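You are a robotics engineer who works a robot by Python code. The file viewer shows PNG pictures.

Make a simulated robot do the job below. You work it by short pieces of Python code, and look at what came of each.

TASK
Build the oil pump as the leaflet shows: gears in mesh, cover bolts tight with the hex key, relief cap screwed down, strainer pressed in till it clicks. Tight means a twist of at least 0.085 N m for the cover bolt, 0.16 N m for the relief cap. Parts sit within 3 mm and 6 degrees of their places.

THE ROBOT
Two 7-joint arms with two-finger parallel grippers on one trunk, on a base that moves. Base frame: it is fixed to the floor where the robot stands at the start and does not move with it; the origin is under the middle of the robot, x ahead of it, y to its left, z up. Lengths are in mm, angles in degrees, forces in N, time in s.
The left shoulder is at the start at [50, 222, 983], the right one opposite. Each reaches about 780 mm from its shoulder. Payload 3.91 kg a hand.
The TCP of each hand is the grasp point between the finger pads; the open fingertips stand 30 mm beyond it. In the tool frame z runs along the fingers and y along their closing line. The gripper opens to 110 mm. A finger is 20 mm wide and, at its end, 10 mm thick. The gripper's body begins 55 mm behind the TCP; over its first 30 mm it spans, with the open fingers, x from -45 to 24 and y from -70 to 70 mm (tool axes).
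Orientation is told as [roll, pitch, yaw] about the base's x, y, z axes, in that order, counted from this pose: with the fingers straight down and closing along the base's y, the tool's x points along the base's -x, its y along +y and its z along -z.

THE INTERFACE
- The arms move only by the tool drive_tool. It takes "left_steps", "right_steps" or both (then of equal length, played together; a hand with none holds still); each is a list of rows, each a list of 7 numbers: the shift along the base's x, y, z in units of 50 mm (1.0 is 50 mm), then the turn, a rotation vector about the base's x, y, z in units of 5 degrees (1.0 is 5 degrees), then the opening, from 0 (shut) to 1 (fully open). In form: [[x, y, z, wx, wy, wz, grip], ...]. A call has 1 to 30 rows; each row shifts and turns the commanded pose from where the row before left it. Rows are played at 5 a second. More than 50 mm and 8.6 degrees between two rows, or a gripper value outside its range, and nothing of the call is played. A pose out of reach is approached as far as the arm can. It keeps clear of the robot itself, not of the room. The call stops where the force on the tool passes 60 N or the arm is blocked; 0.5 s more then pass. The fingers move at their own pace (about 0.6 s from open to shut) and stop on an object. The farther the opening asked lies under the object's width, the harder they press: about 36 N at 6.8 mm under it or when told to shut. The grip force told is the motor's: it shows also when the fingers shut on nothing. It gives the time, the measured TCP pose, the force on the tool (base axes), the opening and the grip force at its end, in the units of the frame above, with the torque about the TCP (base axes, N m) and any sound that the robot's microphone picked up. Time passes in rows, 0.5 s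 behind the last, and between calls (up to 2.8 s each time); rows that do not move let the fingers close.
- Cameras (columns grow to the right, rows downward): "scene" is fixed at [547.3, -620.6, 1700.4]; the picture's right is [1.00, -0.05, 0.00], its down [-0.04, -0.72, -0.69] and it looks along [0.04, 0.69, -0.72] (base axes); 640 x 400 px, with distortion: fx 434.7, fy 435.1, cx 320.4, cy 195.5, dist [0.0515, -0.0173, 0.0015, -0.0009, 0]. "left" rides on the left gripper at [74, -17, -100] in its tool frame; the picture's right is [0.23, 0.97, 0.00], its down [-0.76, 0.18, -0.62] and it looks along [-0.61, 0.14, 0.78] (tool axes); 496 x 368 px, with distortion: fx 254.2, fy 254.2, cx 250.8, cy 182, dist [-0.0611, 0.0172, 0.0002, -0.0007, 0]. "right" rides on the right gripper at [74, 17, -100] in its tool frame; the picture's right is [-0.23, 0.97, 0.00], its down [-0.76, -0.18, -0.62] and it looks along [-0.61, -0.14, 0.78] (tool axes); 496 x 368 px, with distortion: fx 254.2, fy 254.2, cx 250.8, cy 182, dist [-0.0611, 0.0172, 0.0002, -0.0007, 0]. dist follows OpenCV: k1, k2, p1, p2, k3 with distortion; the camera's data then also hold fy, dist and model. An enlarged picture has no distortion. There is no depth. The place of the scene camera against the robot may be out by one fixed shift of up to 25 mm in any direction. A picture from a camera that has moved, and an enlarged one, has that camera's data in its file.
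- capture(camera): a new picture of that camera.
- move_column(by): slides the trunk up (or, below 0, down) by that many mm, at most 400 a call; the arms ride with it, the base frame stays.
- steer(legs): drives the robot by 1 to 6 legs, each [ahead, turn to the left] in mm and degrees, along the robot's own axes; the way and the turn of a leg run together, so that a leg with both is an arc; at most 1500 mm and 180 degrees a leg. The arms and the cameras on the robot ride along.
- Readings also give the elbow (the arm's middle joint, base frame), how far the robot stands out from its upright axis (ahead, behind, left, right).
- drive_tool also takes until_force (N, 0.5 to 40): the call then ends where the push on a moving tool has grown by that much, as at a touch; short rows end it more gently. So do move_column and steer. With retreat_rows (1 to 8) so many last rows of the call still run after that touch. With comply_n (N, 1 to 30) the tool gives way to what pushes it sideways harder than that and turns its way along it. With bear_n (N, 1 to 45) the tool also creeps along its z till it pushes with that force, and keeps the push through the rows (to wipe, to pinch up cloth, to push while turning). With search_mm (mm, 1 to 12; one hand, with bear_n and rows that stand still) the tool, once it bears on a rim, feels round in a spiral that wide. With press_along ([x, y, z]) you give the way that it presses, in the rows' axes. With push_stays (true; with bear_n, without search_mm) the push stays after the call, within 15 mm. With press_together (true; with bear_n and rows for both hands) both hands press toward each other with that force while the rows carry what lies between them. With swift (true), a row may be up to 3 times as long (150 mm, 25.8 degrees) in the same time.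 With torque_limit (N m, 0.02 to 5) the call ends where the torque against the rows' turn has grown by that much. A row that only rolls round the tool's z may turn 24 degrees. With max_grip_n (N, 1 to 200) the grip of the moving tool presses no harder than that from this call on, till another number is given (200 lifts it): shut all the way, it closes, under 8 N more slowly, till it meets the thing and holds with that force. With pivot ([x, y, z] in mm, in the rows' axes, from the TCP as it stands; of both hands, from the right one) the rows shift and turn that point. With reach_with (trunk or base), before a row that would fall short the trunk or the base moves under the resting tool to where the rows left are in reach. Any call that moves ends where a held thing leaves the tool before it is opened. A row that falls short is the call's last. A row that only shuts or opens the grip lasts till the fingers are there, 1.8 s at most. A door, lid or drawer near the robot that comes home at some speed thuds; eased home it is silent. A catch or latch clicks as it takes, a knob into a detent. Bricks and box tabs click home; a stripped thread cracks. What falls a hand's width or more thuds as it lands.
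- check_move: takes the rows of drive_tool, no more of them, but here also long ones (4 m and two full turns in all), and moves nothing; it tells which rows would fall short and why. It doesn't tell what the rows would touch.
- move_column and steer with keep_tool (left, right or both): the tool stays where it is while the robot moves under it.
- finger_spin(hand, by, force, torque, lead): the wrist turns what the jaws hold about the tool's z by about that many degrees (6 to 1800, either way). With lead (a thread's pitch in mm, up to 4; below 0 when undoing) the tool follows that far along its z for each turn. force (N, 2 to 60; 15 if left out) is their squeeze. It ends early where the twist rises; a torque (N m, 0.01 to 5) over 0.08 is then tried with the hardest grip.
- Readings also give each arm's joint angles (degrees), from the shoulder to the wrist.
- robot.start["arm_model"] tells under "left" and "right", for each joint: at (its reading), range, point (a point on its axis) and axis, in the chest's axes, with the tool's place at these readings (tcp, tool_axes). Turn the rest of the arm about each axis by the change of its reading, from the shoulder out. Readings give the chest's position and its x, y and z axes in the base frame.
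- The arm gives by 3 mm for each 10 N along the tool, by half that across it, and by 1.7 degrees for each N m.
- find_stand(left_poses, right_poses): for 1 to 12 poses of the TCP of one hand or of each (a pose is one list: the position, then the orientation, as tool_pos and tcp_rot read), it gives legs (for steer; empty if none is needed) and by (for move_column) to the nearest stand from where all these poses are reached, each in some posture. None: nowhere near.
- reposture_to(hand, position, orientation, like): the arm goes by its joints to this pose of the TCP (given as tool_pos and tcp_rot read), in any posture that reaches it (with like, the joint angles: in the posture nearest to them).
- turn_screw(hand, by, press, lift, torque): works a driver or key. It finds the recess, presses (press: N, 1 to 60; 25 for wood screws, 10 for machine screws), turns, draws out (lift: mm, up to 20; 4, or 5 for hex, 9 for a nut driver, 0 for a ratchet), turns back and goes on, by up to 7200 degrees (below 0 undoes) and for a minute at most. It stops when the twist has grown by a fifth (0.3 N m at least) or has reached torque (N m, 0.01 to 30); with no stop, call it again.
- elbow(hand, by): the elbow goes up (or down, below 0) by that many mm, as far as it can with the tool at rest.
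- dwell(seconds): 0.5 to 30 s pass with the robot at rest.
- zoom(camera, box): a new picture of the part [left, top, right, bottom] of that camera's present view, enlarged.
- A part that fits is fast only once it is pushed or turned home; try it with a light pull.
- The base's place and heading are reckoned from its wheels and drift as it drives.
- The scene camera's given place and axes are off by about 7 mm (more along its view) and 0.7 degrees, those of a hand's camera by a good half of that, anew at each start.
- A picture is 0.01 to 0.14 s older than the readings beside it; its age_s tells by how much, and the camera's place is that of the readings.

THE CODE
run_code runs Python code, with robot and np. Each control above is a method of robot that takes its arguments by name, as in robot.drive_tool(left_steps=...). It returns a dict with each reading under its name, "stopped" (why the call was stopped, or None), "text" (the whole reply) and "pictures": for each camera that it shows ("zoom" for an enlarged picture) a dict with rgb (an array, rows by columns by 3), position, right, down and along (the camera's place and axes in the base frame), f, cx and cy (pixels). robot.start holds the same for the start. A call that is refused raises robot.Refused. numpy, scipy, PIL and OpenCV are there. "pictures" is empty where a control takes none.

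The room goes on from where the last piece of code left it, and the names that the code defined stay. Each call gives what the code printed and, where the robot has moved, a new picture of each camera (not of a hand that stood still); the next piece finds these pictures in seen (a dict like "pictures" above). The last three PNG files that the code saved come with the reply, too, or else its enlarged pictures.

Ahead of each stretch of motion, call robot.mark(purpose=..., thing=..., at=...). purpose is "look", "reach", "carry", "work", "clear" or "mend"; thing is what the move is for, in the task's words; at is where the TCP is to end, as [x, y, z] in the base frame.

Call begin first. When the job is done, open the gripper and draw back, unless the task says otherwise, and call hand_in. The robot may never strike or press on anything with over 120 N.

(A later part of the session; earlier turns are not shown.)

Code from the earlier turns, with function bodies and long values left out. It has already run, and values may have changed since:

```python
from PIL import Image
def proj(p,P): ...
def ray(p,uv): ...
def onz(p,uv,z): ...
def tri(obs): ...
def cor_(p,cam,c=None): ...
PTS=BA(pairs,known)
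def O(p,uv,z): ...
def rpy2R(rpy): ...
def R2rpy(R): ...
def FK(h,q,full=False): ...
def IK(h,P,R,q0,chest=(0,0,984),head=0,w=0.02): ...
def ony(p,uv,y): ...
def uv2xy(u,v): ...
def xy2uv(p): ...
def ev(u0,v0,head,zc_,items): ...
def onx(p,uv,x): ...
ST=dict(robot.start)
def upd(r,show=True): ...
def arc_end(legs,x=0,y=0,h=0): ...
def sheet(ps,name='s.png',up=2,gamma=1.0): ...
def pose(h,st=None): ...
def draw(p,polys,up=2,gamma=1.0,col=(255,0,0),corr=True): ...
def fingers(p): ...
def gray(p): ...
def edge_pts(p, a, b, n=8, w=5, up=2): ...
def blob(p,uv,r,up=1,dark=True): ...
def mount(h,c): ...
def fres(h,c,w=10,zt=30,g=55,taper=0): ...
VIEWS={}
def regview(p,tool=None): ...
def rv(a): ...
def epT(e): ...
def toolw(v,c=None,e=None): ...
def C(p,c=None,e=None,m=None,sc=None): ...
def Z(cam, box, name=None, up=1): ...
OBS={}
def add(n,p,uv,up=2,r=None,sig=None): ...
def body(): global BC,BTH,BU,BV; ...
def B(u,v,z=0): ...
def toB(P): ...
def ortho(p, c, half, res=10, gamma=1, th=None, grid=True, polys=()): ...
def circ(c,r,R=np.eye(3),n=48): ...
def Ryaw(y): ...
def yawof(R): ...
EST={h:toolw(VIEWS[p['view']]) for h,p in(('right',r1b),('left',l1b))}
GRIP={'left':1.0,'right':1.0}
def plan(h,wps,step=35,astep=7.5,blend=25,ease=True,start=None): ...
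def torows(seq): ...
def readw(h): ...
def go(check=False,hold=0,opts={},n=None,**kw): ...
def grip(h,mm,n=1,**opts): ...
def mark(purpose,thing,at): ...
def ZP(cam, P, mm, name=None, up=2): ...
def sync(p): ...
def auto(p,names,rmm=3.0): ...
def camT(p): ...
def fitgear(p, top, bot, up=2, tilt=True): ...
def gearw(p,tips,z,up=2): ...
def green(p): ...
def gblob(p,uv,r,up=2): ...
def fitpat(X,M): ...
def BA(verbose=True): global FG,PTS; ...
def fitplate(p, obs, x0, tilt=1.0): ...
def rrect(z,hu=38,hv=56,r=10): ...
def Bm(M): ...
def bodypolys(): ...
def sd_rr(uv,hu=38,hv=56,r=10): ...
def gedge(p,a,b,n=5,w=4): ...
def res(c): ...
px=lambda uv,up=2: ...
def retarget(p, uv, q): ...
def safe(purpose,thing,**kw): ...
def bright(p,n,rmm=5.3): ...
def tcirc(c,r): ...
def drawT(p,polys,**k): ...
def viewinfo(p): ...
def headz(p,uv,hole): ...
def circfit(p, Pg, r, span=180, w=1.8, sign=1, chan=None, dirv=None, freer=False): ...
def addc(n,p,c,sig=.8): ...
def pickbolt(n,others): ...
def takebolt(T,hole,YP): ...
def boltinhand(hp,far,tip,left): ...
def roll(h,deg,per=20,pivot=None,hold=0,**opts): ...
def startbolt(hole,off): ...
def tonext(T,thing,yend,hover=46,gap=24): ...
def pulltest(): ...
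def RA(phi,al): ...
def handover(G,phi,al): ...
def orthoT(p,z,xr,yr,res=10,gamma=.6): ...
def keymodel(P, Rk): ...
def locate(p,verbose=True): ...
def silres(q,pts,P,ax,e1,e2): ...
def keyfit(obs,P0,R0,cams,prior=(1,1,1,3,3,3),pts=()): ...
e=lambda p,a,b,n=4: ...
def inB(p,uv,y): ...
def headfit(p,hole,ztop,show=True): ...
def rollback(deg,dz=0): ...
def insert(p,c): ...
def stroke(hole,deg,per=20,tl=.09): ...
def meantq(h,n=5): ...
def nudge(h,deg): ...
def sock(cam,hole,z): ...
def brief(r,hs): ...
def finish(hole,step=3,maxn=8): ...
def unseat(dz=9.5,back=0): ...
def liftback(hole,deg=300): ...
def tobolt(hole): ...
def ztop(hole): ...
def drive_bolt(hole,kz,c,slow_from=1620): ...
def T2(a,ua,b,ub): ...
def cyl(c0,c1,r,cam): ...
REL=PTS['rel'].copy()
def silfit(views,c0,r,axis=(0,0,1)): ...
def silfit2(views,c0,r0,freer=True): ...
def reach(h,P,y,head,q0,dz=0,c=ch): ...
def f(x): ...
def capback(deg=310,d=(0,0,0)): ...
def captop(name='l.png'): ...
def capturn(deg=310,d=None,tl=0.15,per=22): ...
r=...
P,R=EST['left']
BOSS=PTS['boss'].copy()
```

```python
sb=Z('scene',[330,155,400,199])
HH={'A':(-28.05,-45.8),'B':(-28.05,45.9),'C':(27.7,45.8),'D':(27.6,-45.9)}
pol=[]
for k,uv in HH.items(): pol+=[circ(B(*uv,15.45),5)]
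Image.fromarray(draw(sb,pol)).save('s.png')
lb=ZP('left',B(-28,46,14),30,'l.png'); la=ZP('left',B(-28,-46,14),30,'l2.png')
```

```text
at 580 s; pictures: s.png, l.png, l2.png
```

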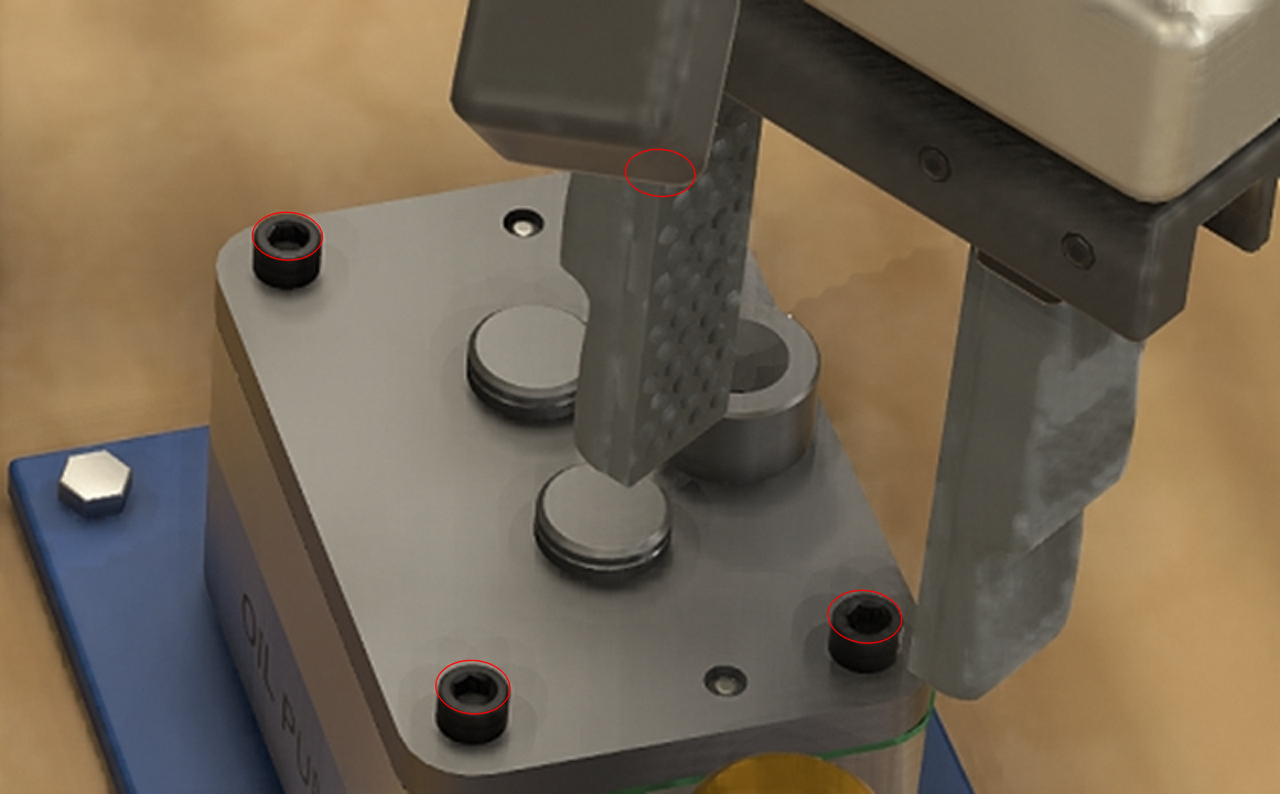

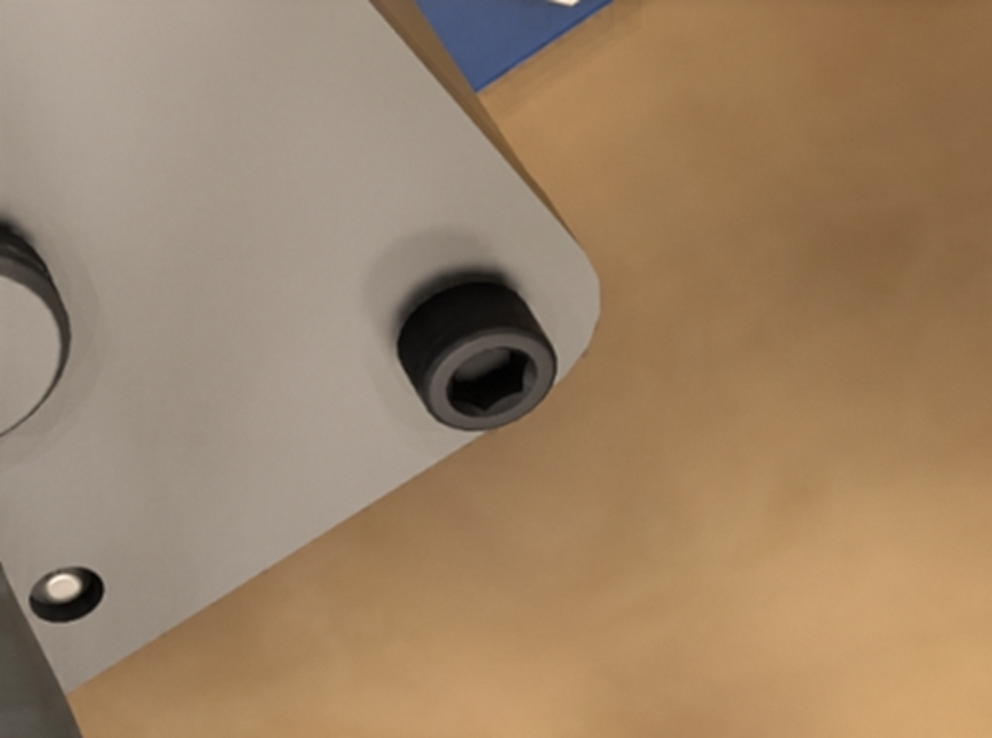

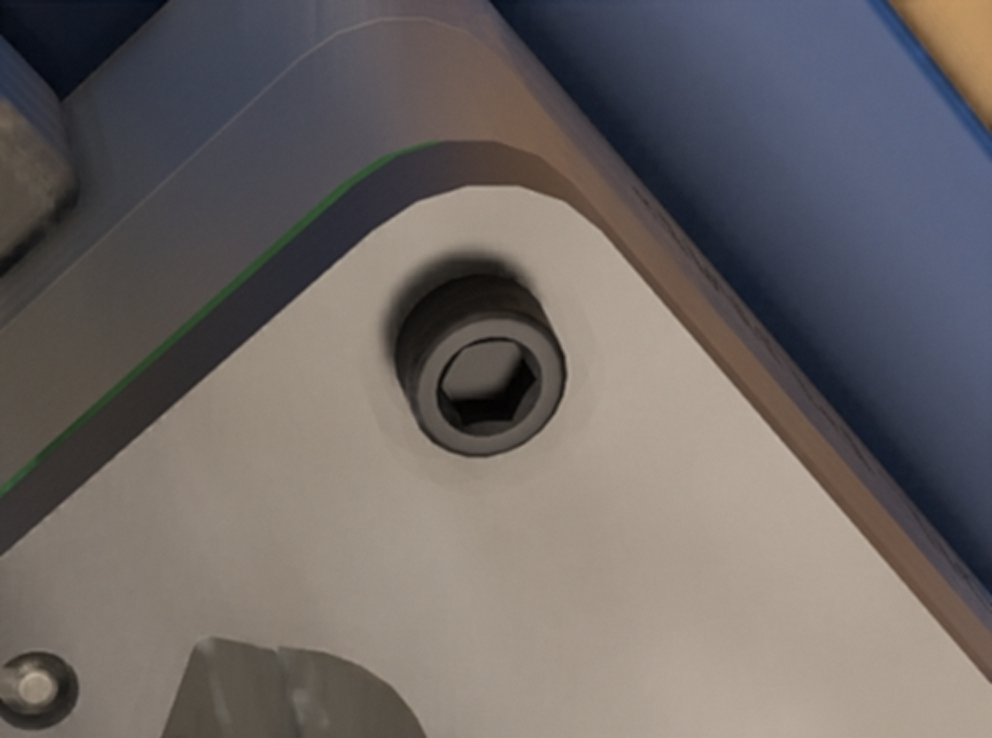

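```python
kw=dict(left=[(B(40,100,140),60,50),(B(60,280,130),80,60)],right=[(B(-90,-300,125),-78,0),(BOSS+[0,-40,108],-70,0),(BOSS+[0,0,82],-70,0)])
safe('carry','strainer',**kw)
t1_=Z('right',[150,10,350,158]); t2_=Z('right',[205,75,285,134]); s30=ZP('scene',BOSS+[0,0,25],140)
Pt,Rt=toolw(VIEWS[t1_['view']])
Image.fromarray(draw(t1_,[PTS['dP'][None],circ(BOSS,7),circ(BOSS,12)]+[B(*uv,15.45)[None] for uv in HH.values()])).save('r.png')
Image.fromarray(draw(t2_,[circ(BOSS,7),circ(BOSS,12),circ(Pt+Rt@[0,0,63],7),circ(Pt+Rt@[0,0,53.5],9)])).save('r2.png')
Image.fromarray(draw(s30,[circ(BOSS,7),circ(Pt+Rt@[0,0,63],7),circ(Pt+Rt@[0,0,53.5],9)])).save('s.png')
print(ST['right_joint angles'])
```

```text
t 583.7 l B [ 60.2 280.5 130.2] rpy [-0.2  0.1 79. ] gap 59.9 F [-0.7, 1.3, 0.6] Tz 0.05 j7 -39.9  
t 583.7 r B [ 21.8  -0.8 103. ] rpy [  0.3   0.1 -69.9] gap 47.8 F [-0.3, -0.1, -0.2] Tz -0.03 j7 -68.4  
[91.7, -19.6, -85.2, 55.1, -91.1, 94.1, -68.4]
at 584 s; pictures: scene, right, left, r.png, r2.png, s.png
```

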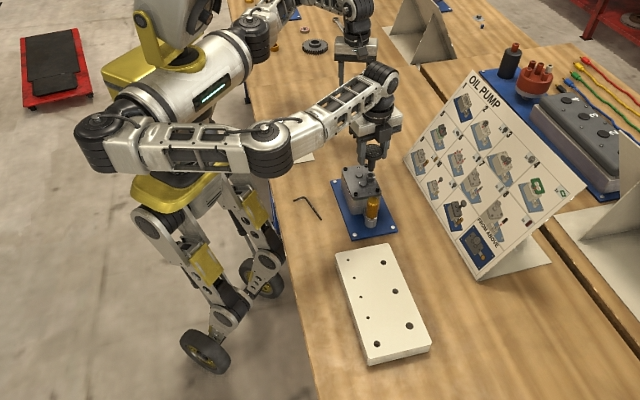

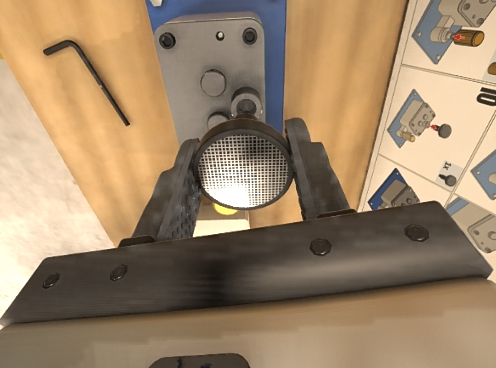

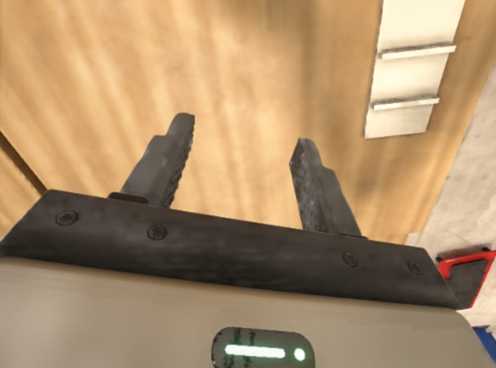

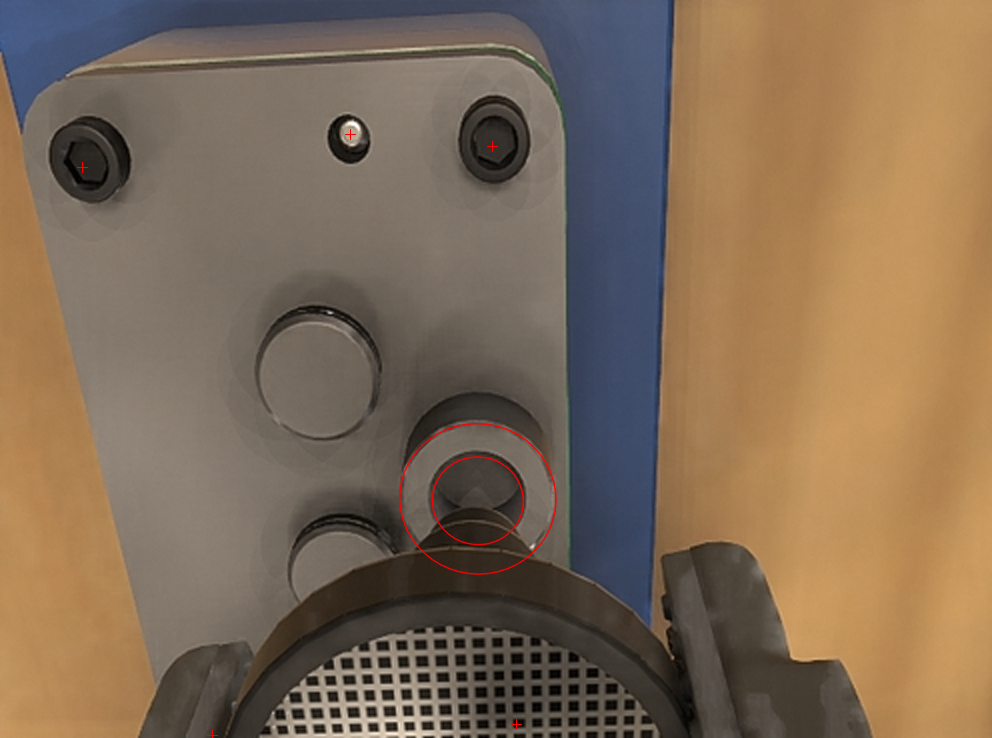

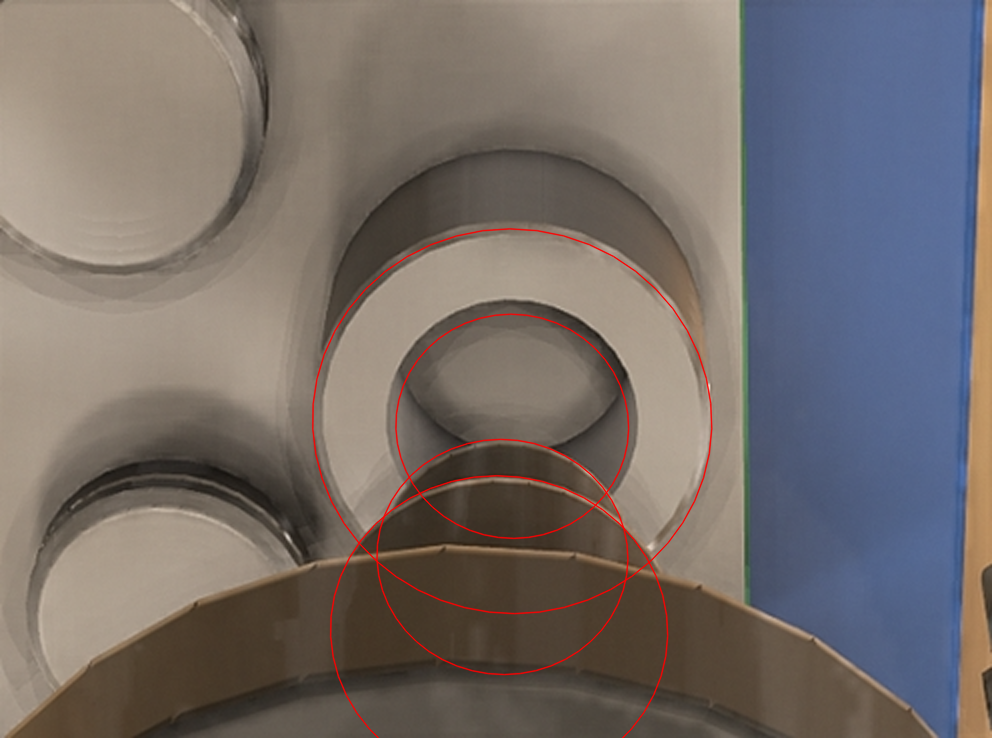

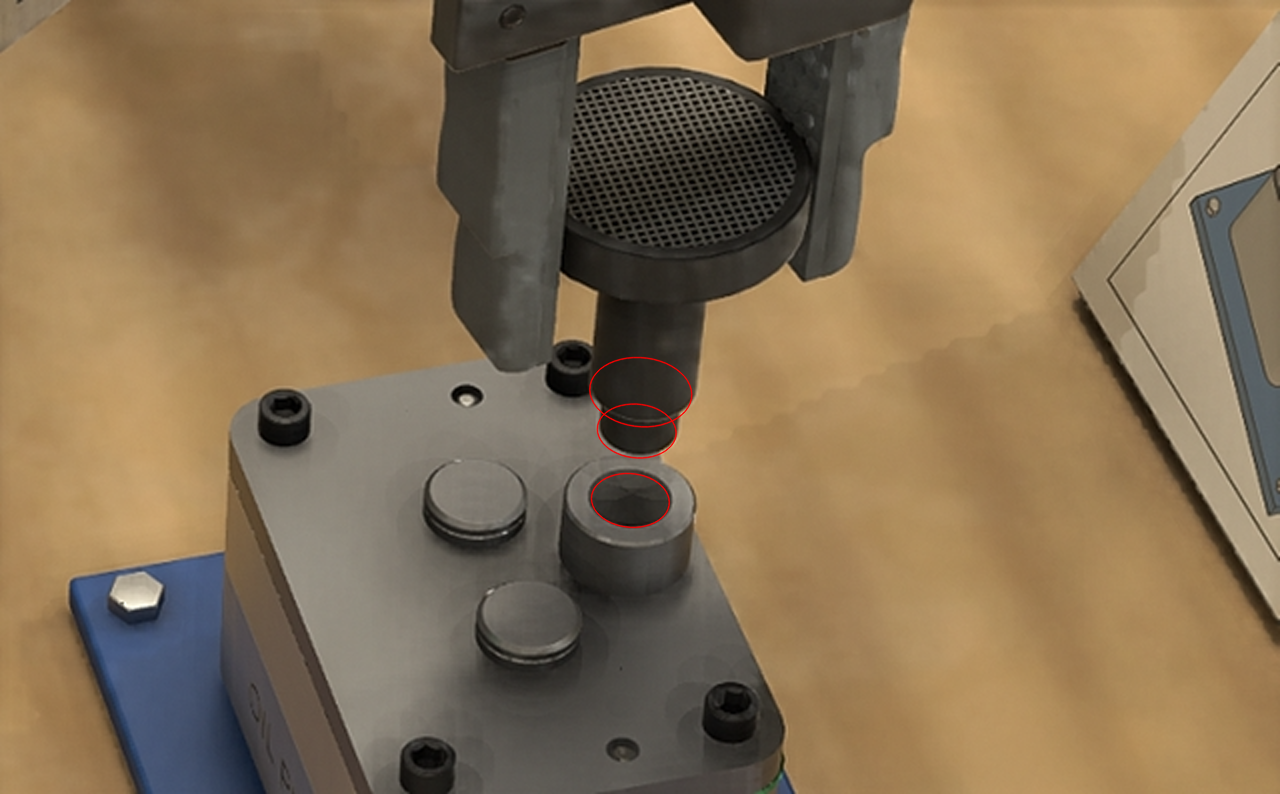

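```python
PTS['tB']=B(-28.05,45.9,15.45); PTS['tC']=B(27.7,45.8,15.45)
add('dP',t1_,(350.5,132)); add('tB',t1_,(86.5,163)); add('tC',t1_,(494.5,144))
c=circfit(t2_,O(t2_,px((512,420)),BOSS[2]),7.5,span=100,w=0.8,sign=1,dirv=C(t2_)['position']-BOSS,freer=True)
OBS['boss'].append((t2_,proj(C(t2_),c)[0],0.4))
locate(t1_)
Pt,Rt=toolw(VIEWS[t1_['view']])
cs=circfit(s30,BOSS,7.5,span=180,w=1.0,sign=1)
BO,e=tri([(C(t2_),OBS['boss'][-1][1]),(C(s30),proj(C(s30),cs)[0])])[:2]; print('boss',BO-BOSS,e)
X=silfit([(t2_,[(505,444),(450,453),(560,453),(410,483),(600,487)]),(s30,[(638,454),(612,446),(664,446),(600,432),(677,431)])],Pt+Rt@[0,0,63],7)
X1=silfit([(t2_,[(500,479),(420,497),(580,498),(370,532),(635,540)]),(s30,[(640,422),(606,412),(676,412)])],Pt+Rt@[0,0,53.5],9)
print('spigot in tool',Rt.T@(X-Pt),'collar',Rt.T@(X1-Pt),'vs boss',X-BO,X1-BO)
t3_=Z('right',[165,95,325,214]); cT=camT(t3_)
Image.fromarray(drawT(t3_,[circ([0,0,0],22.05),circ([0,0,0],25),circ([0,0,10],25)])).save('r.png')
for d in (10,11,12,13,14): print(d,np.linalg.norm((O(t2_,px((420,413)),BO[2]-d)-BO)[:2]),np.linalg.norm((O(t2_,px((600,415)),BO[2]-d)-BO)[:2]))
```

```text
circfit [23.18 -0.41 22.88] shift [-0.01 -0.25  0.  ] r 7.58 mad 0.016
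located B [ 22.53  -1.28 103.92] rpy [  0.27   0.07 -70.  ] vs est [-0.54 -0.69 -0.97] c [ 0.05 -0.12  0.43  0.    0.02  0.06] res 1.7888698510510417
circfit [23.37 -0.14 22.88] shift [0.09 0.57 0.  ] r 7.5 mad 0.104
boss [-0.02  0.15  0.42] [np.float64(0.0), np.float64(0.0)]
sil res [-0.6  0.5  1.2 -0.4 -0.7  0.4  0.3 -0.7 -0.1  0.1]
sil res [-0.3 -0.4 -0.2  0.5  0.4  0.2  0.8 -1. ]
spigot in tool [ 0.01  0.17 62.34] collar [ 0.09  0.14 52.84] vs boss [-0.11 -0.6  18.28] [-0.21 -0.57 27.78]
10 6.838150726830172 6.464687061067777
11 7.085201594182357 6.703776042479087
12 7.346581261363319 6.958352811378075
13 7.620815518150311 7.226780794878623
14 7.906566917809516 7.507574418982259
at 584 s; pictures: r.png
```

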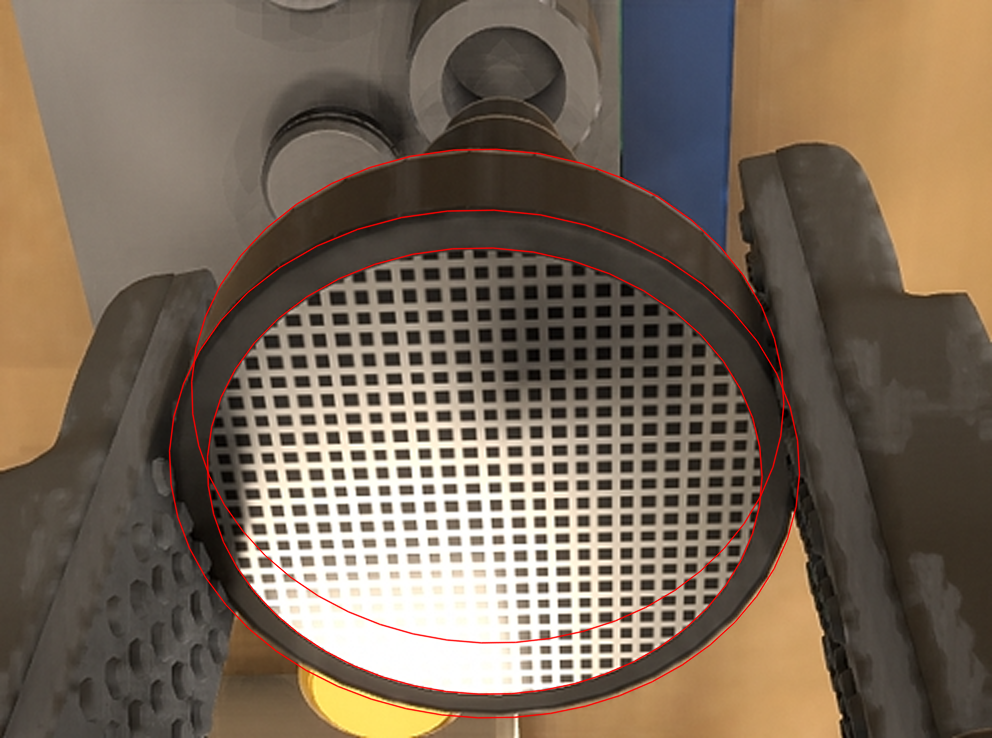

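```python
SE=Rt.T@(X-Pt); SC=Rt.T@(X1-Pt)
P,R=EST['right']
mark('carry','strainer',P-[0,0,27])
go(right=[(P+[0.05,0.4,-15],R,0)],step=6)
def look_st():
    a=Z('right',[150,10,350,158]); b=Z('right',[205,75,285,134]); s=ZP('scene',BOSS+[0,0,25],140); return a,b,s
t4_,t5_,s31=look_st()
c=circfit(t5_,BO,7.55,span=55,w=1.0,sign=1,dirv=C(t5_)['position']-BO)
Pt,Rt=toolw(VIEWS[t5_['view']]); print('spigot vs boss',Pt+Rt@SE-c)
Image.fromarray(draw(t4_,[PTS[n][None] for n in('dP','tB','tC')])).save('r.png')
Image.fromarray(draw(t5_,[circ(c,7.55),circ(c,11.5)])).save('r2.png')
Image.fromarray(draw(s31,[circ(BO+[0,0,3.3],7),circ(BO+[0,0,12.8],9)])).save('s.png')
```

```text
t 584.8 r B [22.8 -1.3 89.5] rpy [  0.3   0.1 -69.9] gap 47.8 F [0.1, 0.9, 0.3] Tz -0.01 j7 -68.4  
circfit [23.14 -0.31 23.3 ] shift [-0.08  0.21  0.  ] r 7.55 mad 0.014
spigot vs boss [ 0.27 -0.83  3.4 ]
at 585 s; pictures: scene, right, r.png, r2.png, s.png
```

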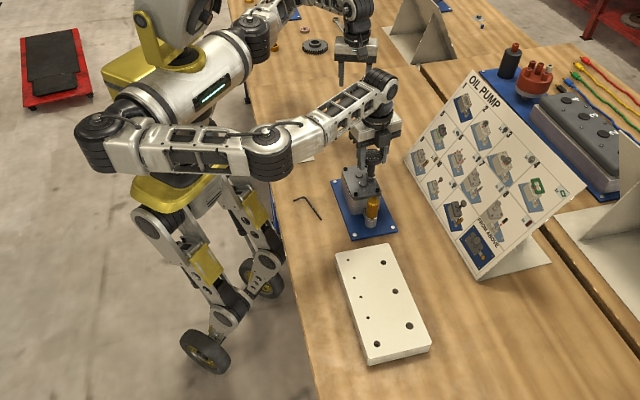

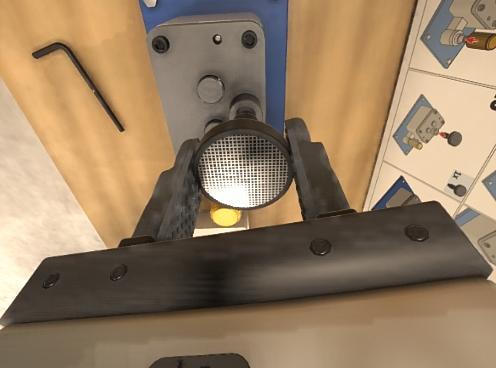

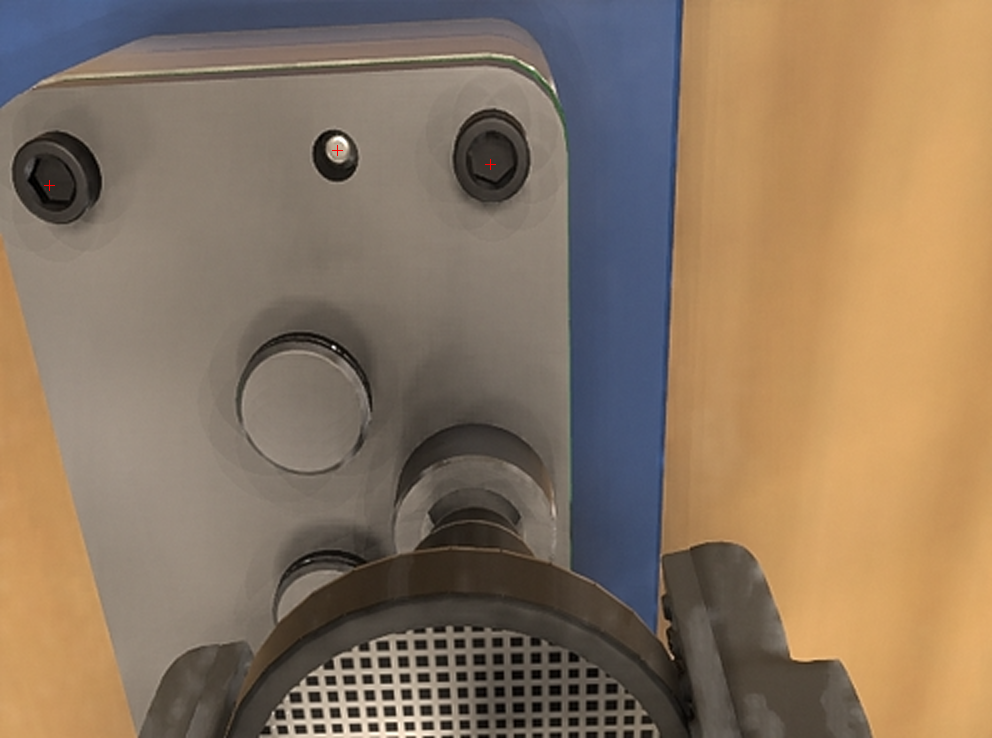

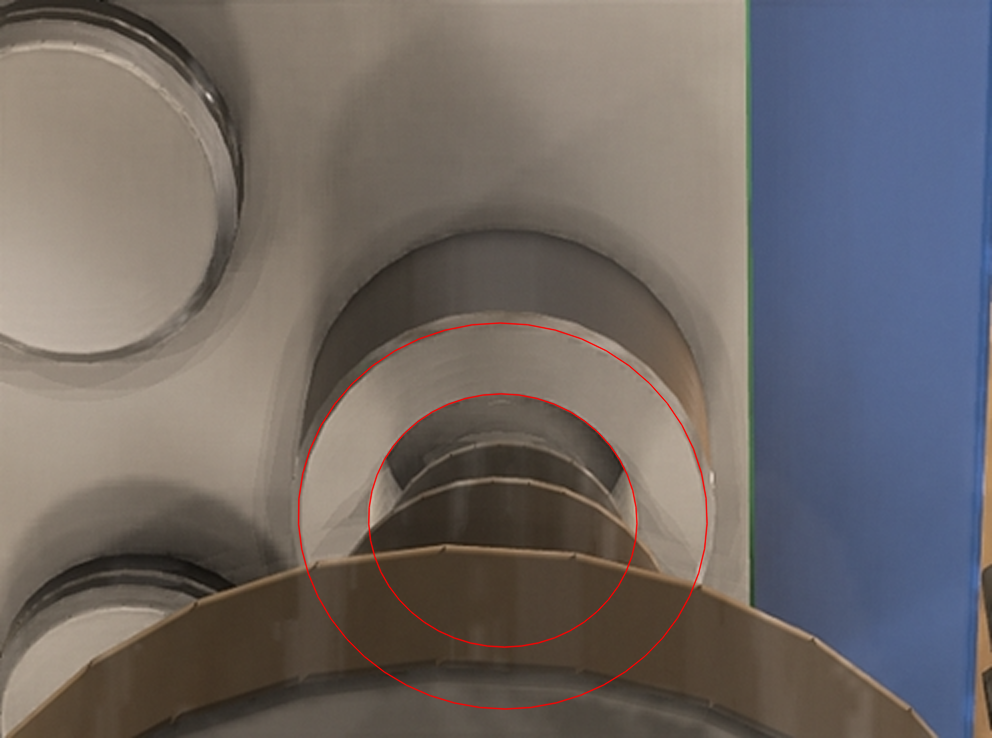

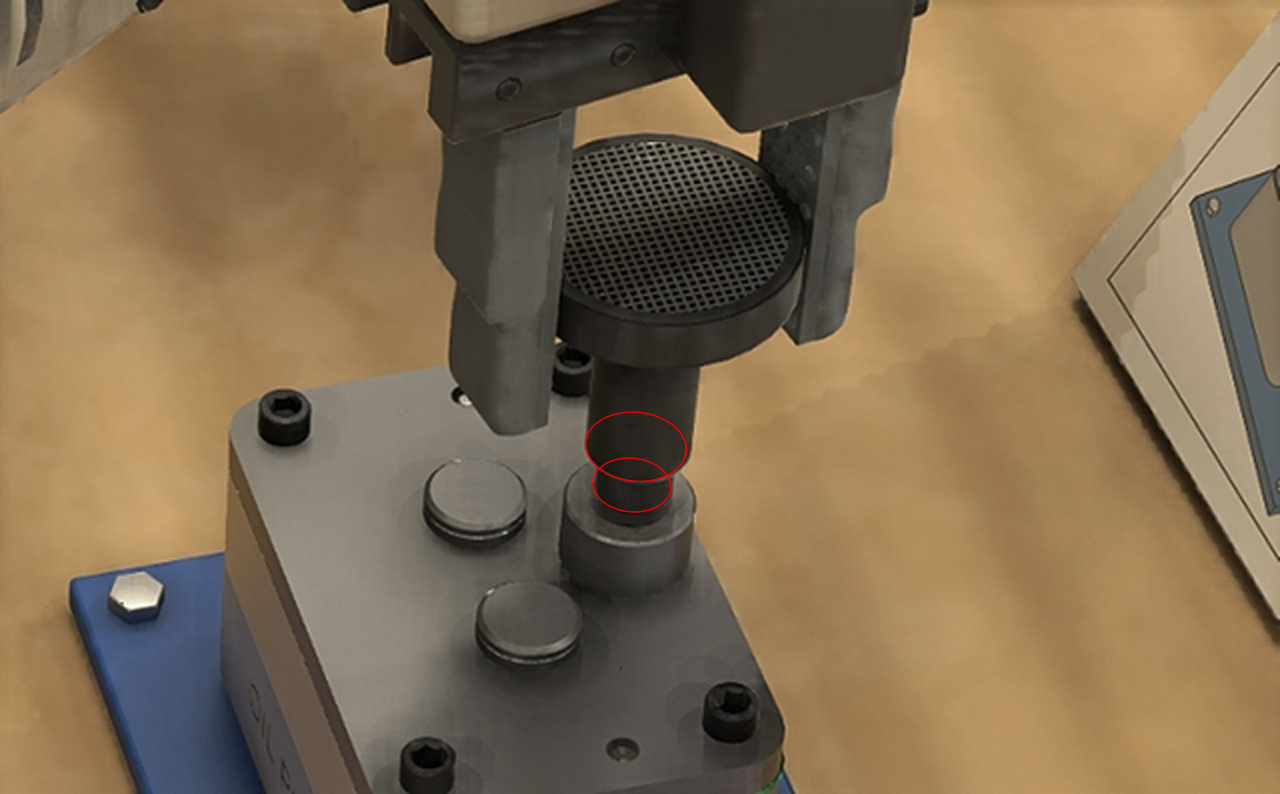

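```python
P,R=EST['right']
dd=np.array([-0.2,0.6,0])
mark('work','strainer',P+dd-[0,0,13])
r=go(right=[(P+dd+[0,0,-.7],R,0),(P+dd+[0,0,-15],R,0)],step=1.3,ease=False,blend=0.5,opts=dict(until_force=5))
t6_,t7_,s32=look_st()
Pt,Rt=toolw(VIEWS[t7_['view']]); print('collar vs boss',Pt+Rt@SC-BO)
Image.fromarray(draw(t7_,[circ(BO,11.5)])).save('r2.png')
Image.fromarray(draw(s32,[circ(BO,9)])).save('s.png')
```

```text
t 588.1 r B [22.9 -0.5 75.7] rpy [ -0.    0.1 -69.7] gap 47.8 F [0.9, -0.3, -3.0] Tz 0.06 j7 -68.5 stopped in row 12 (right hand): the force on the tool changed by as much as ['heard: snap']
  est reset right
collar vs boss [-0.17 -0.65 -0.4 ]
at 588 s; pictures: scene, right, r2.png, s.png
```

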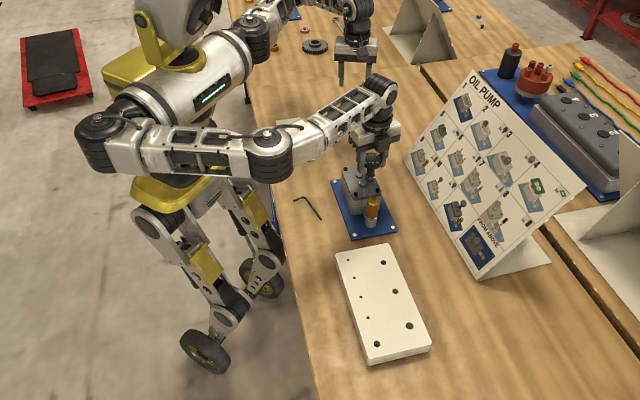

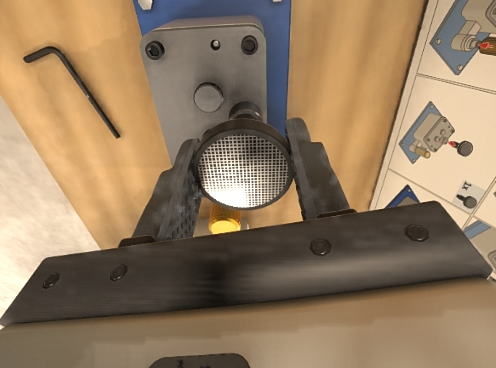

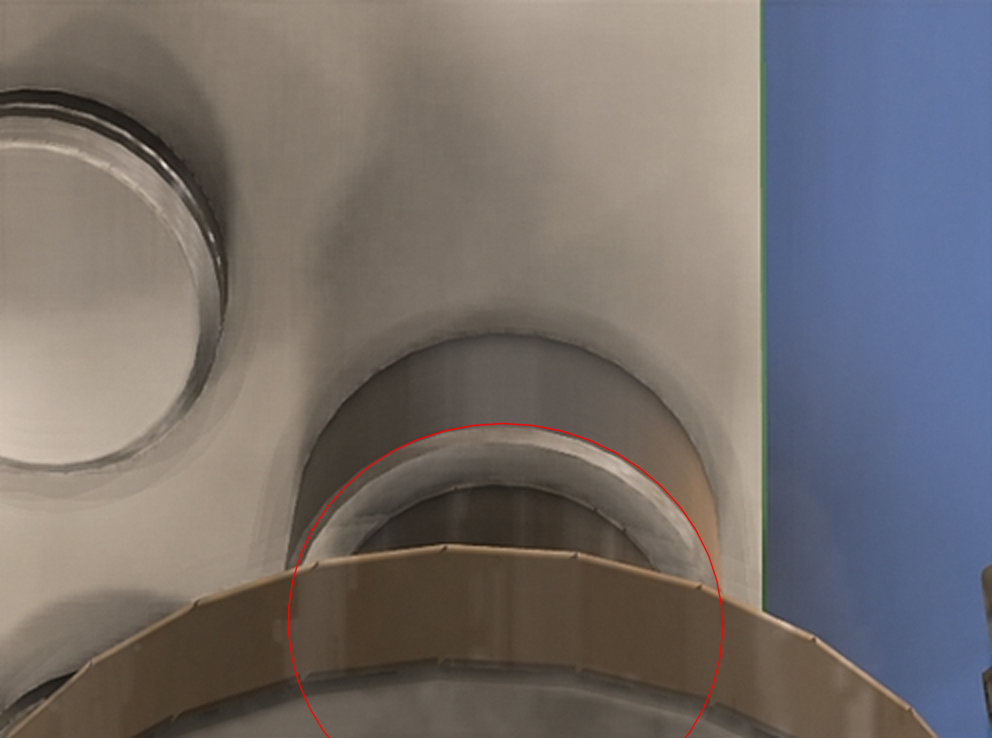

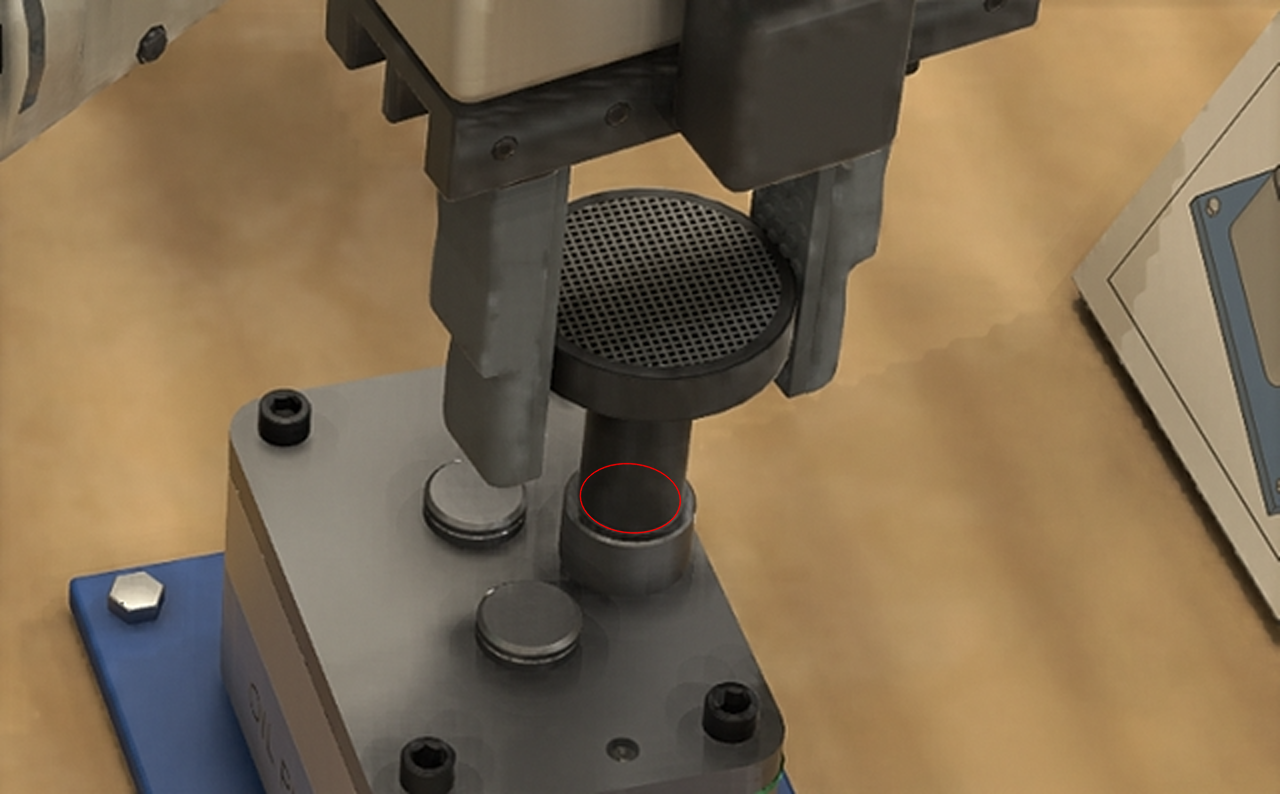

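```python
def dz(h,d,n=1,hold=0,**o):
    r=upd(robot.drive_tool(**{h+'_steps':[[0,0,d/n/50,0,0,0,GRIP[h]]]*n+[[0,0,0,0,0,0,GRIP[h]]]*hold},**o),False); brief(r,[h]); print('   mean',r.get(h+'_mean force')); return r
r=dz('right',-5.0,n=3,hold=2)
s33=ZP('scene',BOSS+[0,0,25],140)
Fz=r['right_mean force'][2]
r=dz('right',(Fz+4.5)*0.32,n=3,hold=2)
s34=ZP('scene',BOSS+[0,0,25],140)
Image.fromarray(draw(s33,[circ(BO,9)])).save('s.png'); Image.fromarray(draw(s34,[circ(BO,9)])).save('s2.png')
```

```text
t 589.1 r B [22.9 -0.5 75.7] rpy [  0.1   0.1 -69.7] gap 47.8 F [0.9, -0.4, 8.7] Tz 0.05 j7 -68.7  
   mean [1.93, -0.32, 8.77]
t 590.2 r B [22.9 -0.5 75.7] rpy [ -0.    0.1 -69.7] gap 47.8 F [0.9, 0.1, -0.1] Tz 0.03 j7 -68.6  
   mean [1.66, 0.11, 0.28]
at 590 s; pictures: scene, s.png, s2.png
```

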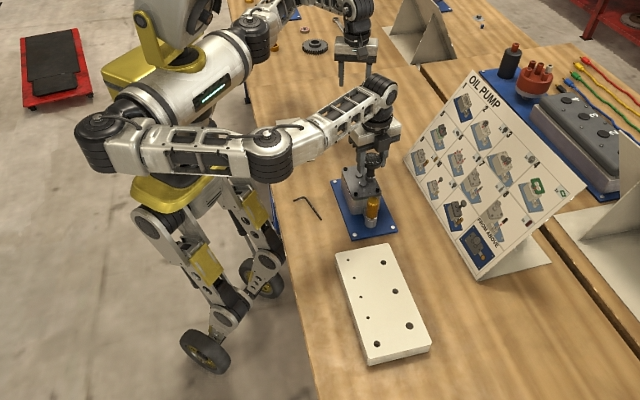

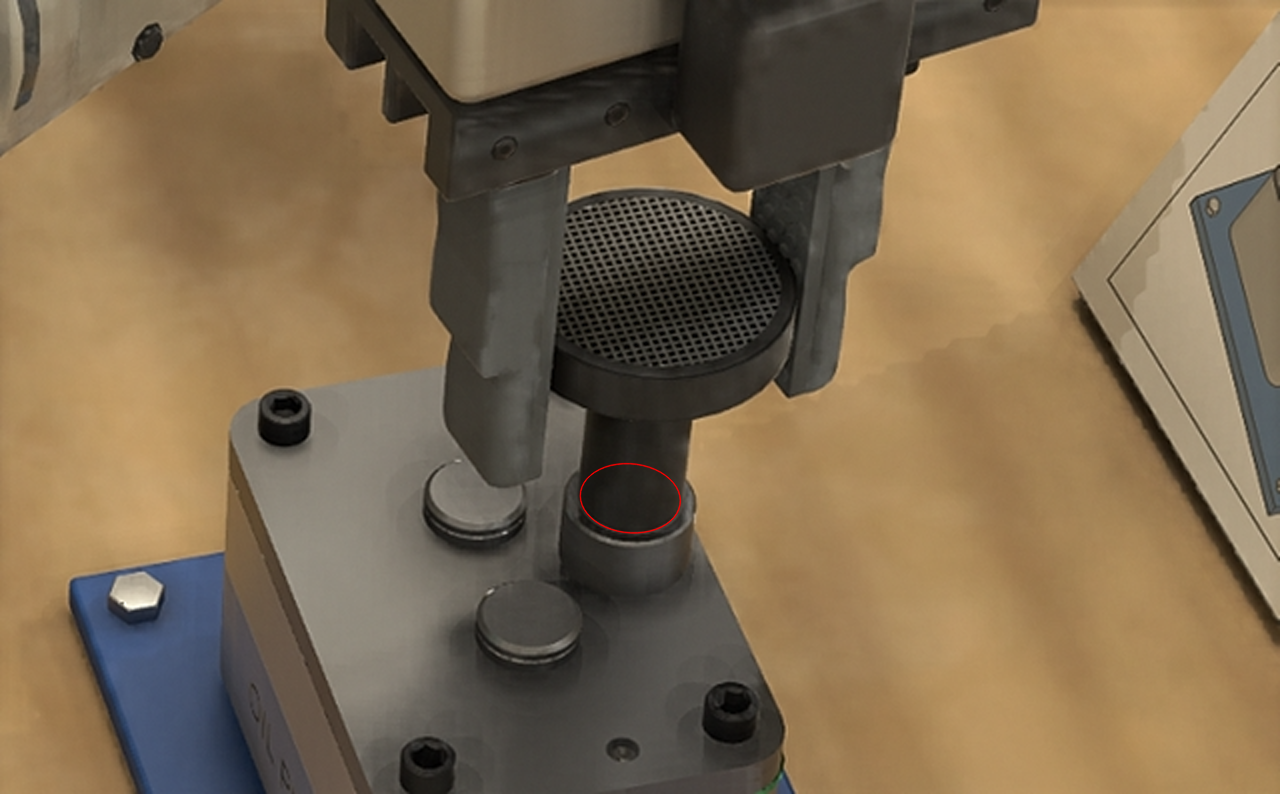

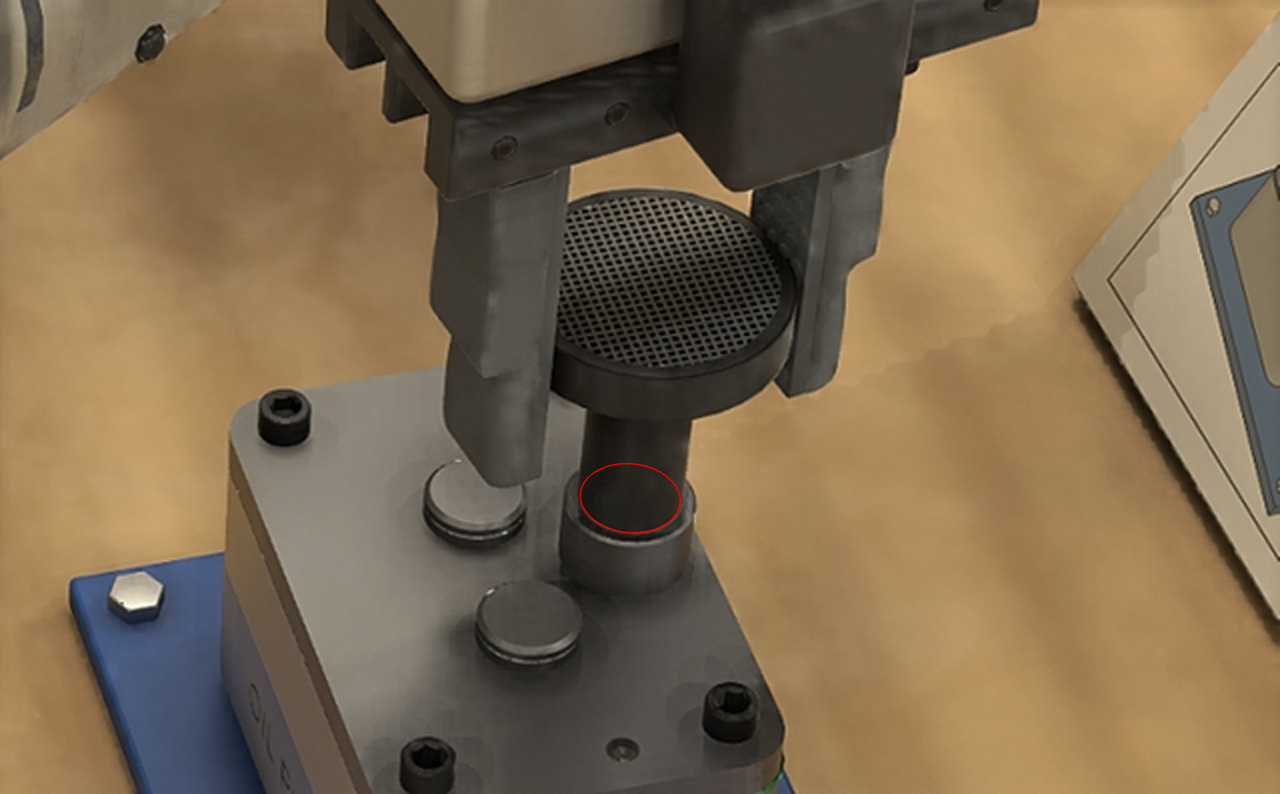

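```python
r=dz('right',2.2,n=2,hold=2)
s35=ZP('scene',BOSS+[0,0,25],140)
Image.fromarray(draw(s35,[circ(BO,9)])).save('s2.png')
```

```text
t 591.1 r B [22.9 -0.5 75.7] rpy [ -0.    0.1 -69.7] gap 47.8 F [-0.2, 1.3, -5.5] Tz 0.03 j7 -68.5  
   mean [0.06, 0.07, -5.17]
at 591 s; pictures: scene, s2.png
```

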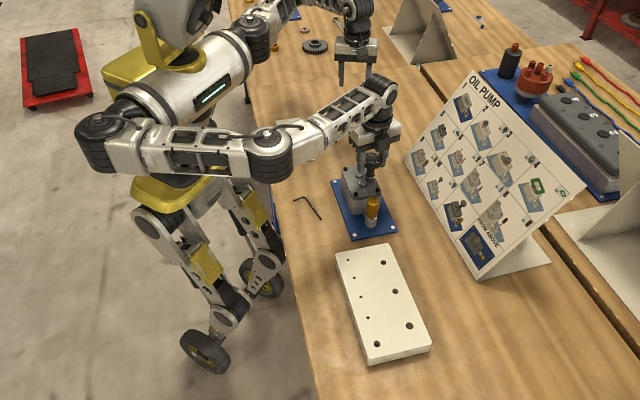

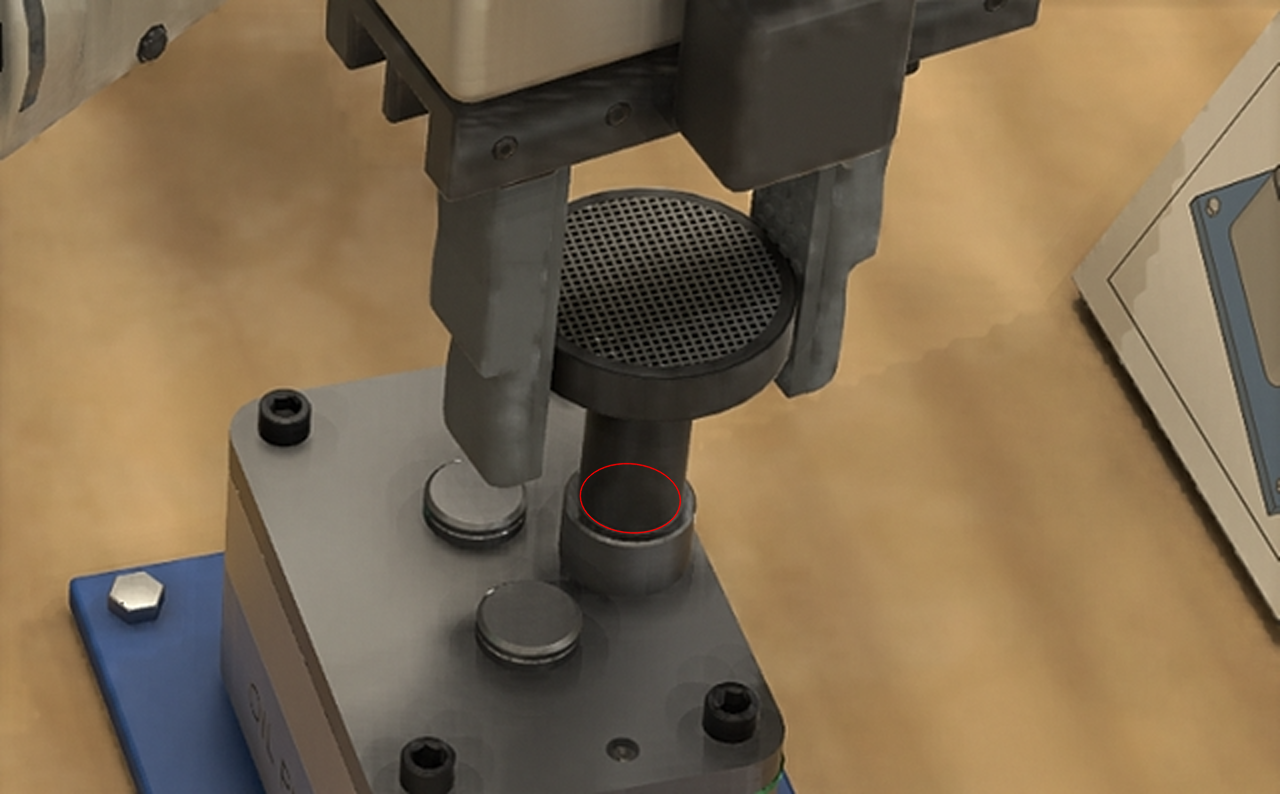

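```python
P,R=readw('right'); EST['right']=(P+[0,0,2],R)
mark('clear','strainer',B(-110,-290,150))
grip('right',72)
safe('clear','strainer',right=[(P+[0,0,40],R,76),(P+[0,-10,75],R,84),(B(-110,-290,150),-70,100)])
f1=ZP('scene',B(0,-20,20),230,'s.png')
f2=Z('scene',[0,0,640,400],'s2.png',2)
f3=Z('scene',[420,205,505,275],'s3.png',2)
```

```text
t 592.1 r B [23.  -0.5 75.8] rpy [ -0.    0.1 -69.7] gap 72.2 F [-0.1, -0.5, 0.7] Tz 0.0 j7 -68.6  
t 595.2 r B [-111.4 -289.3  149.4] rpy [  0.3   0.  -70.1] gap 99.7 F [-0.4, -0.2, -0.4] Tz 0.01 j7 -92.4
at 595 s; pictures: scene, right, s.png, s2.png, s3.png
```

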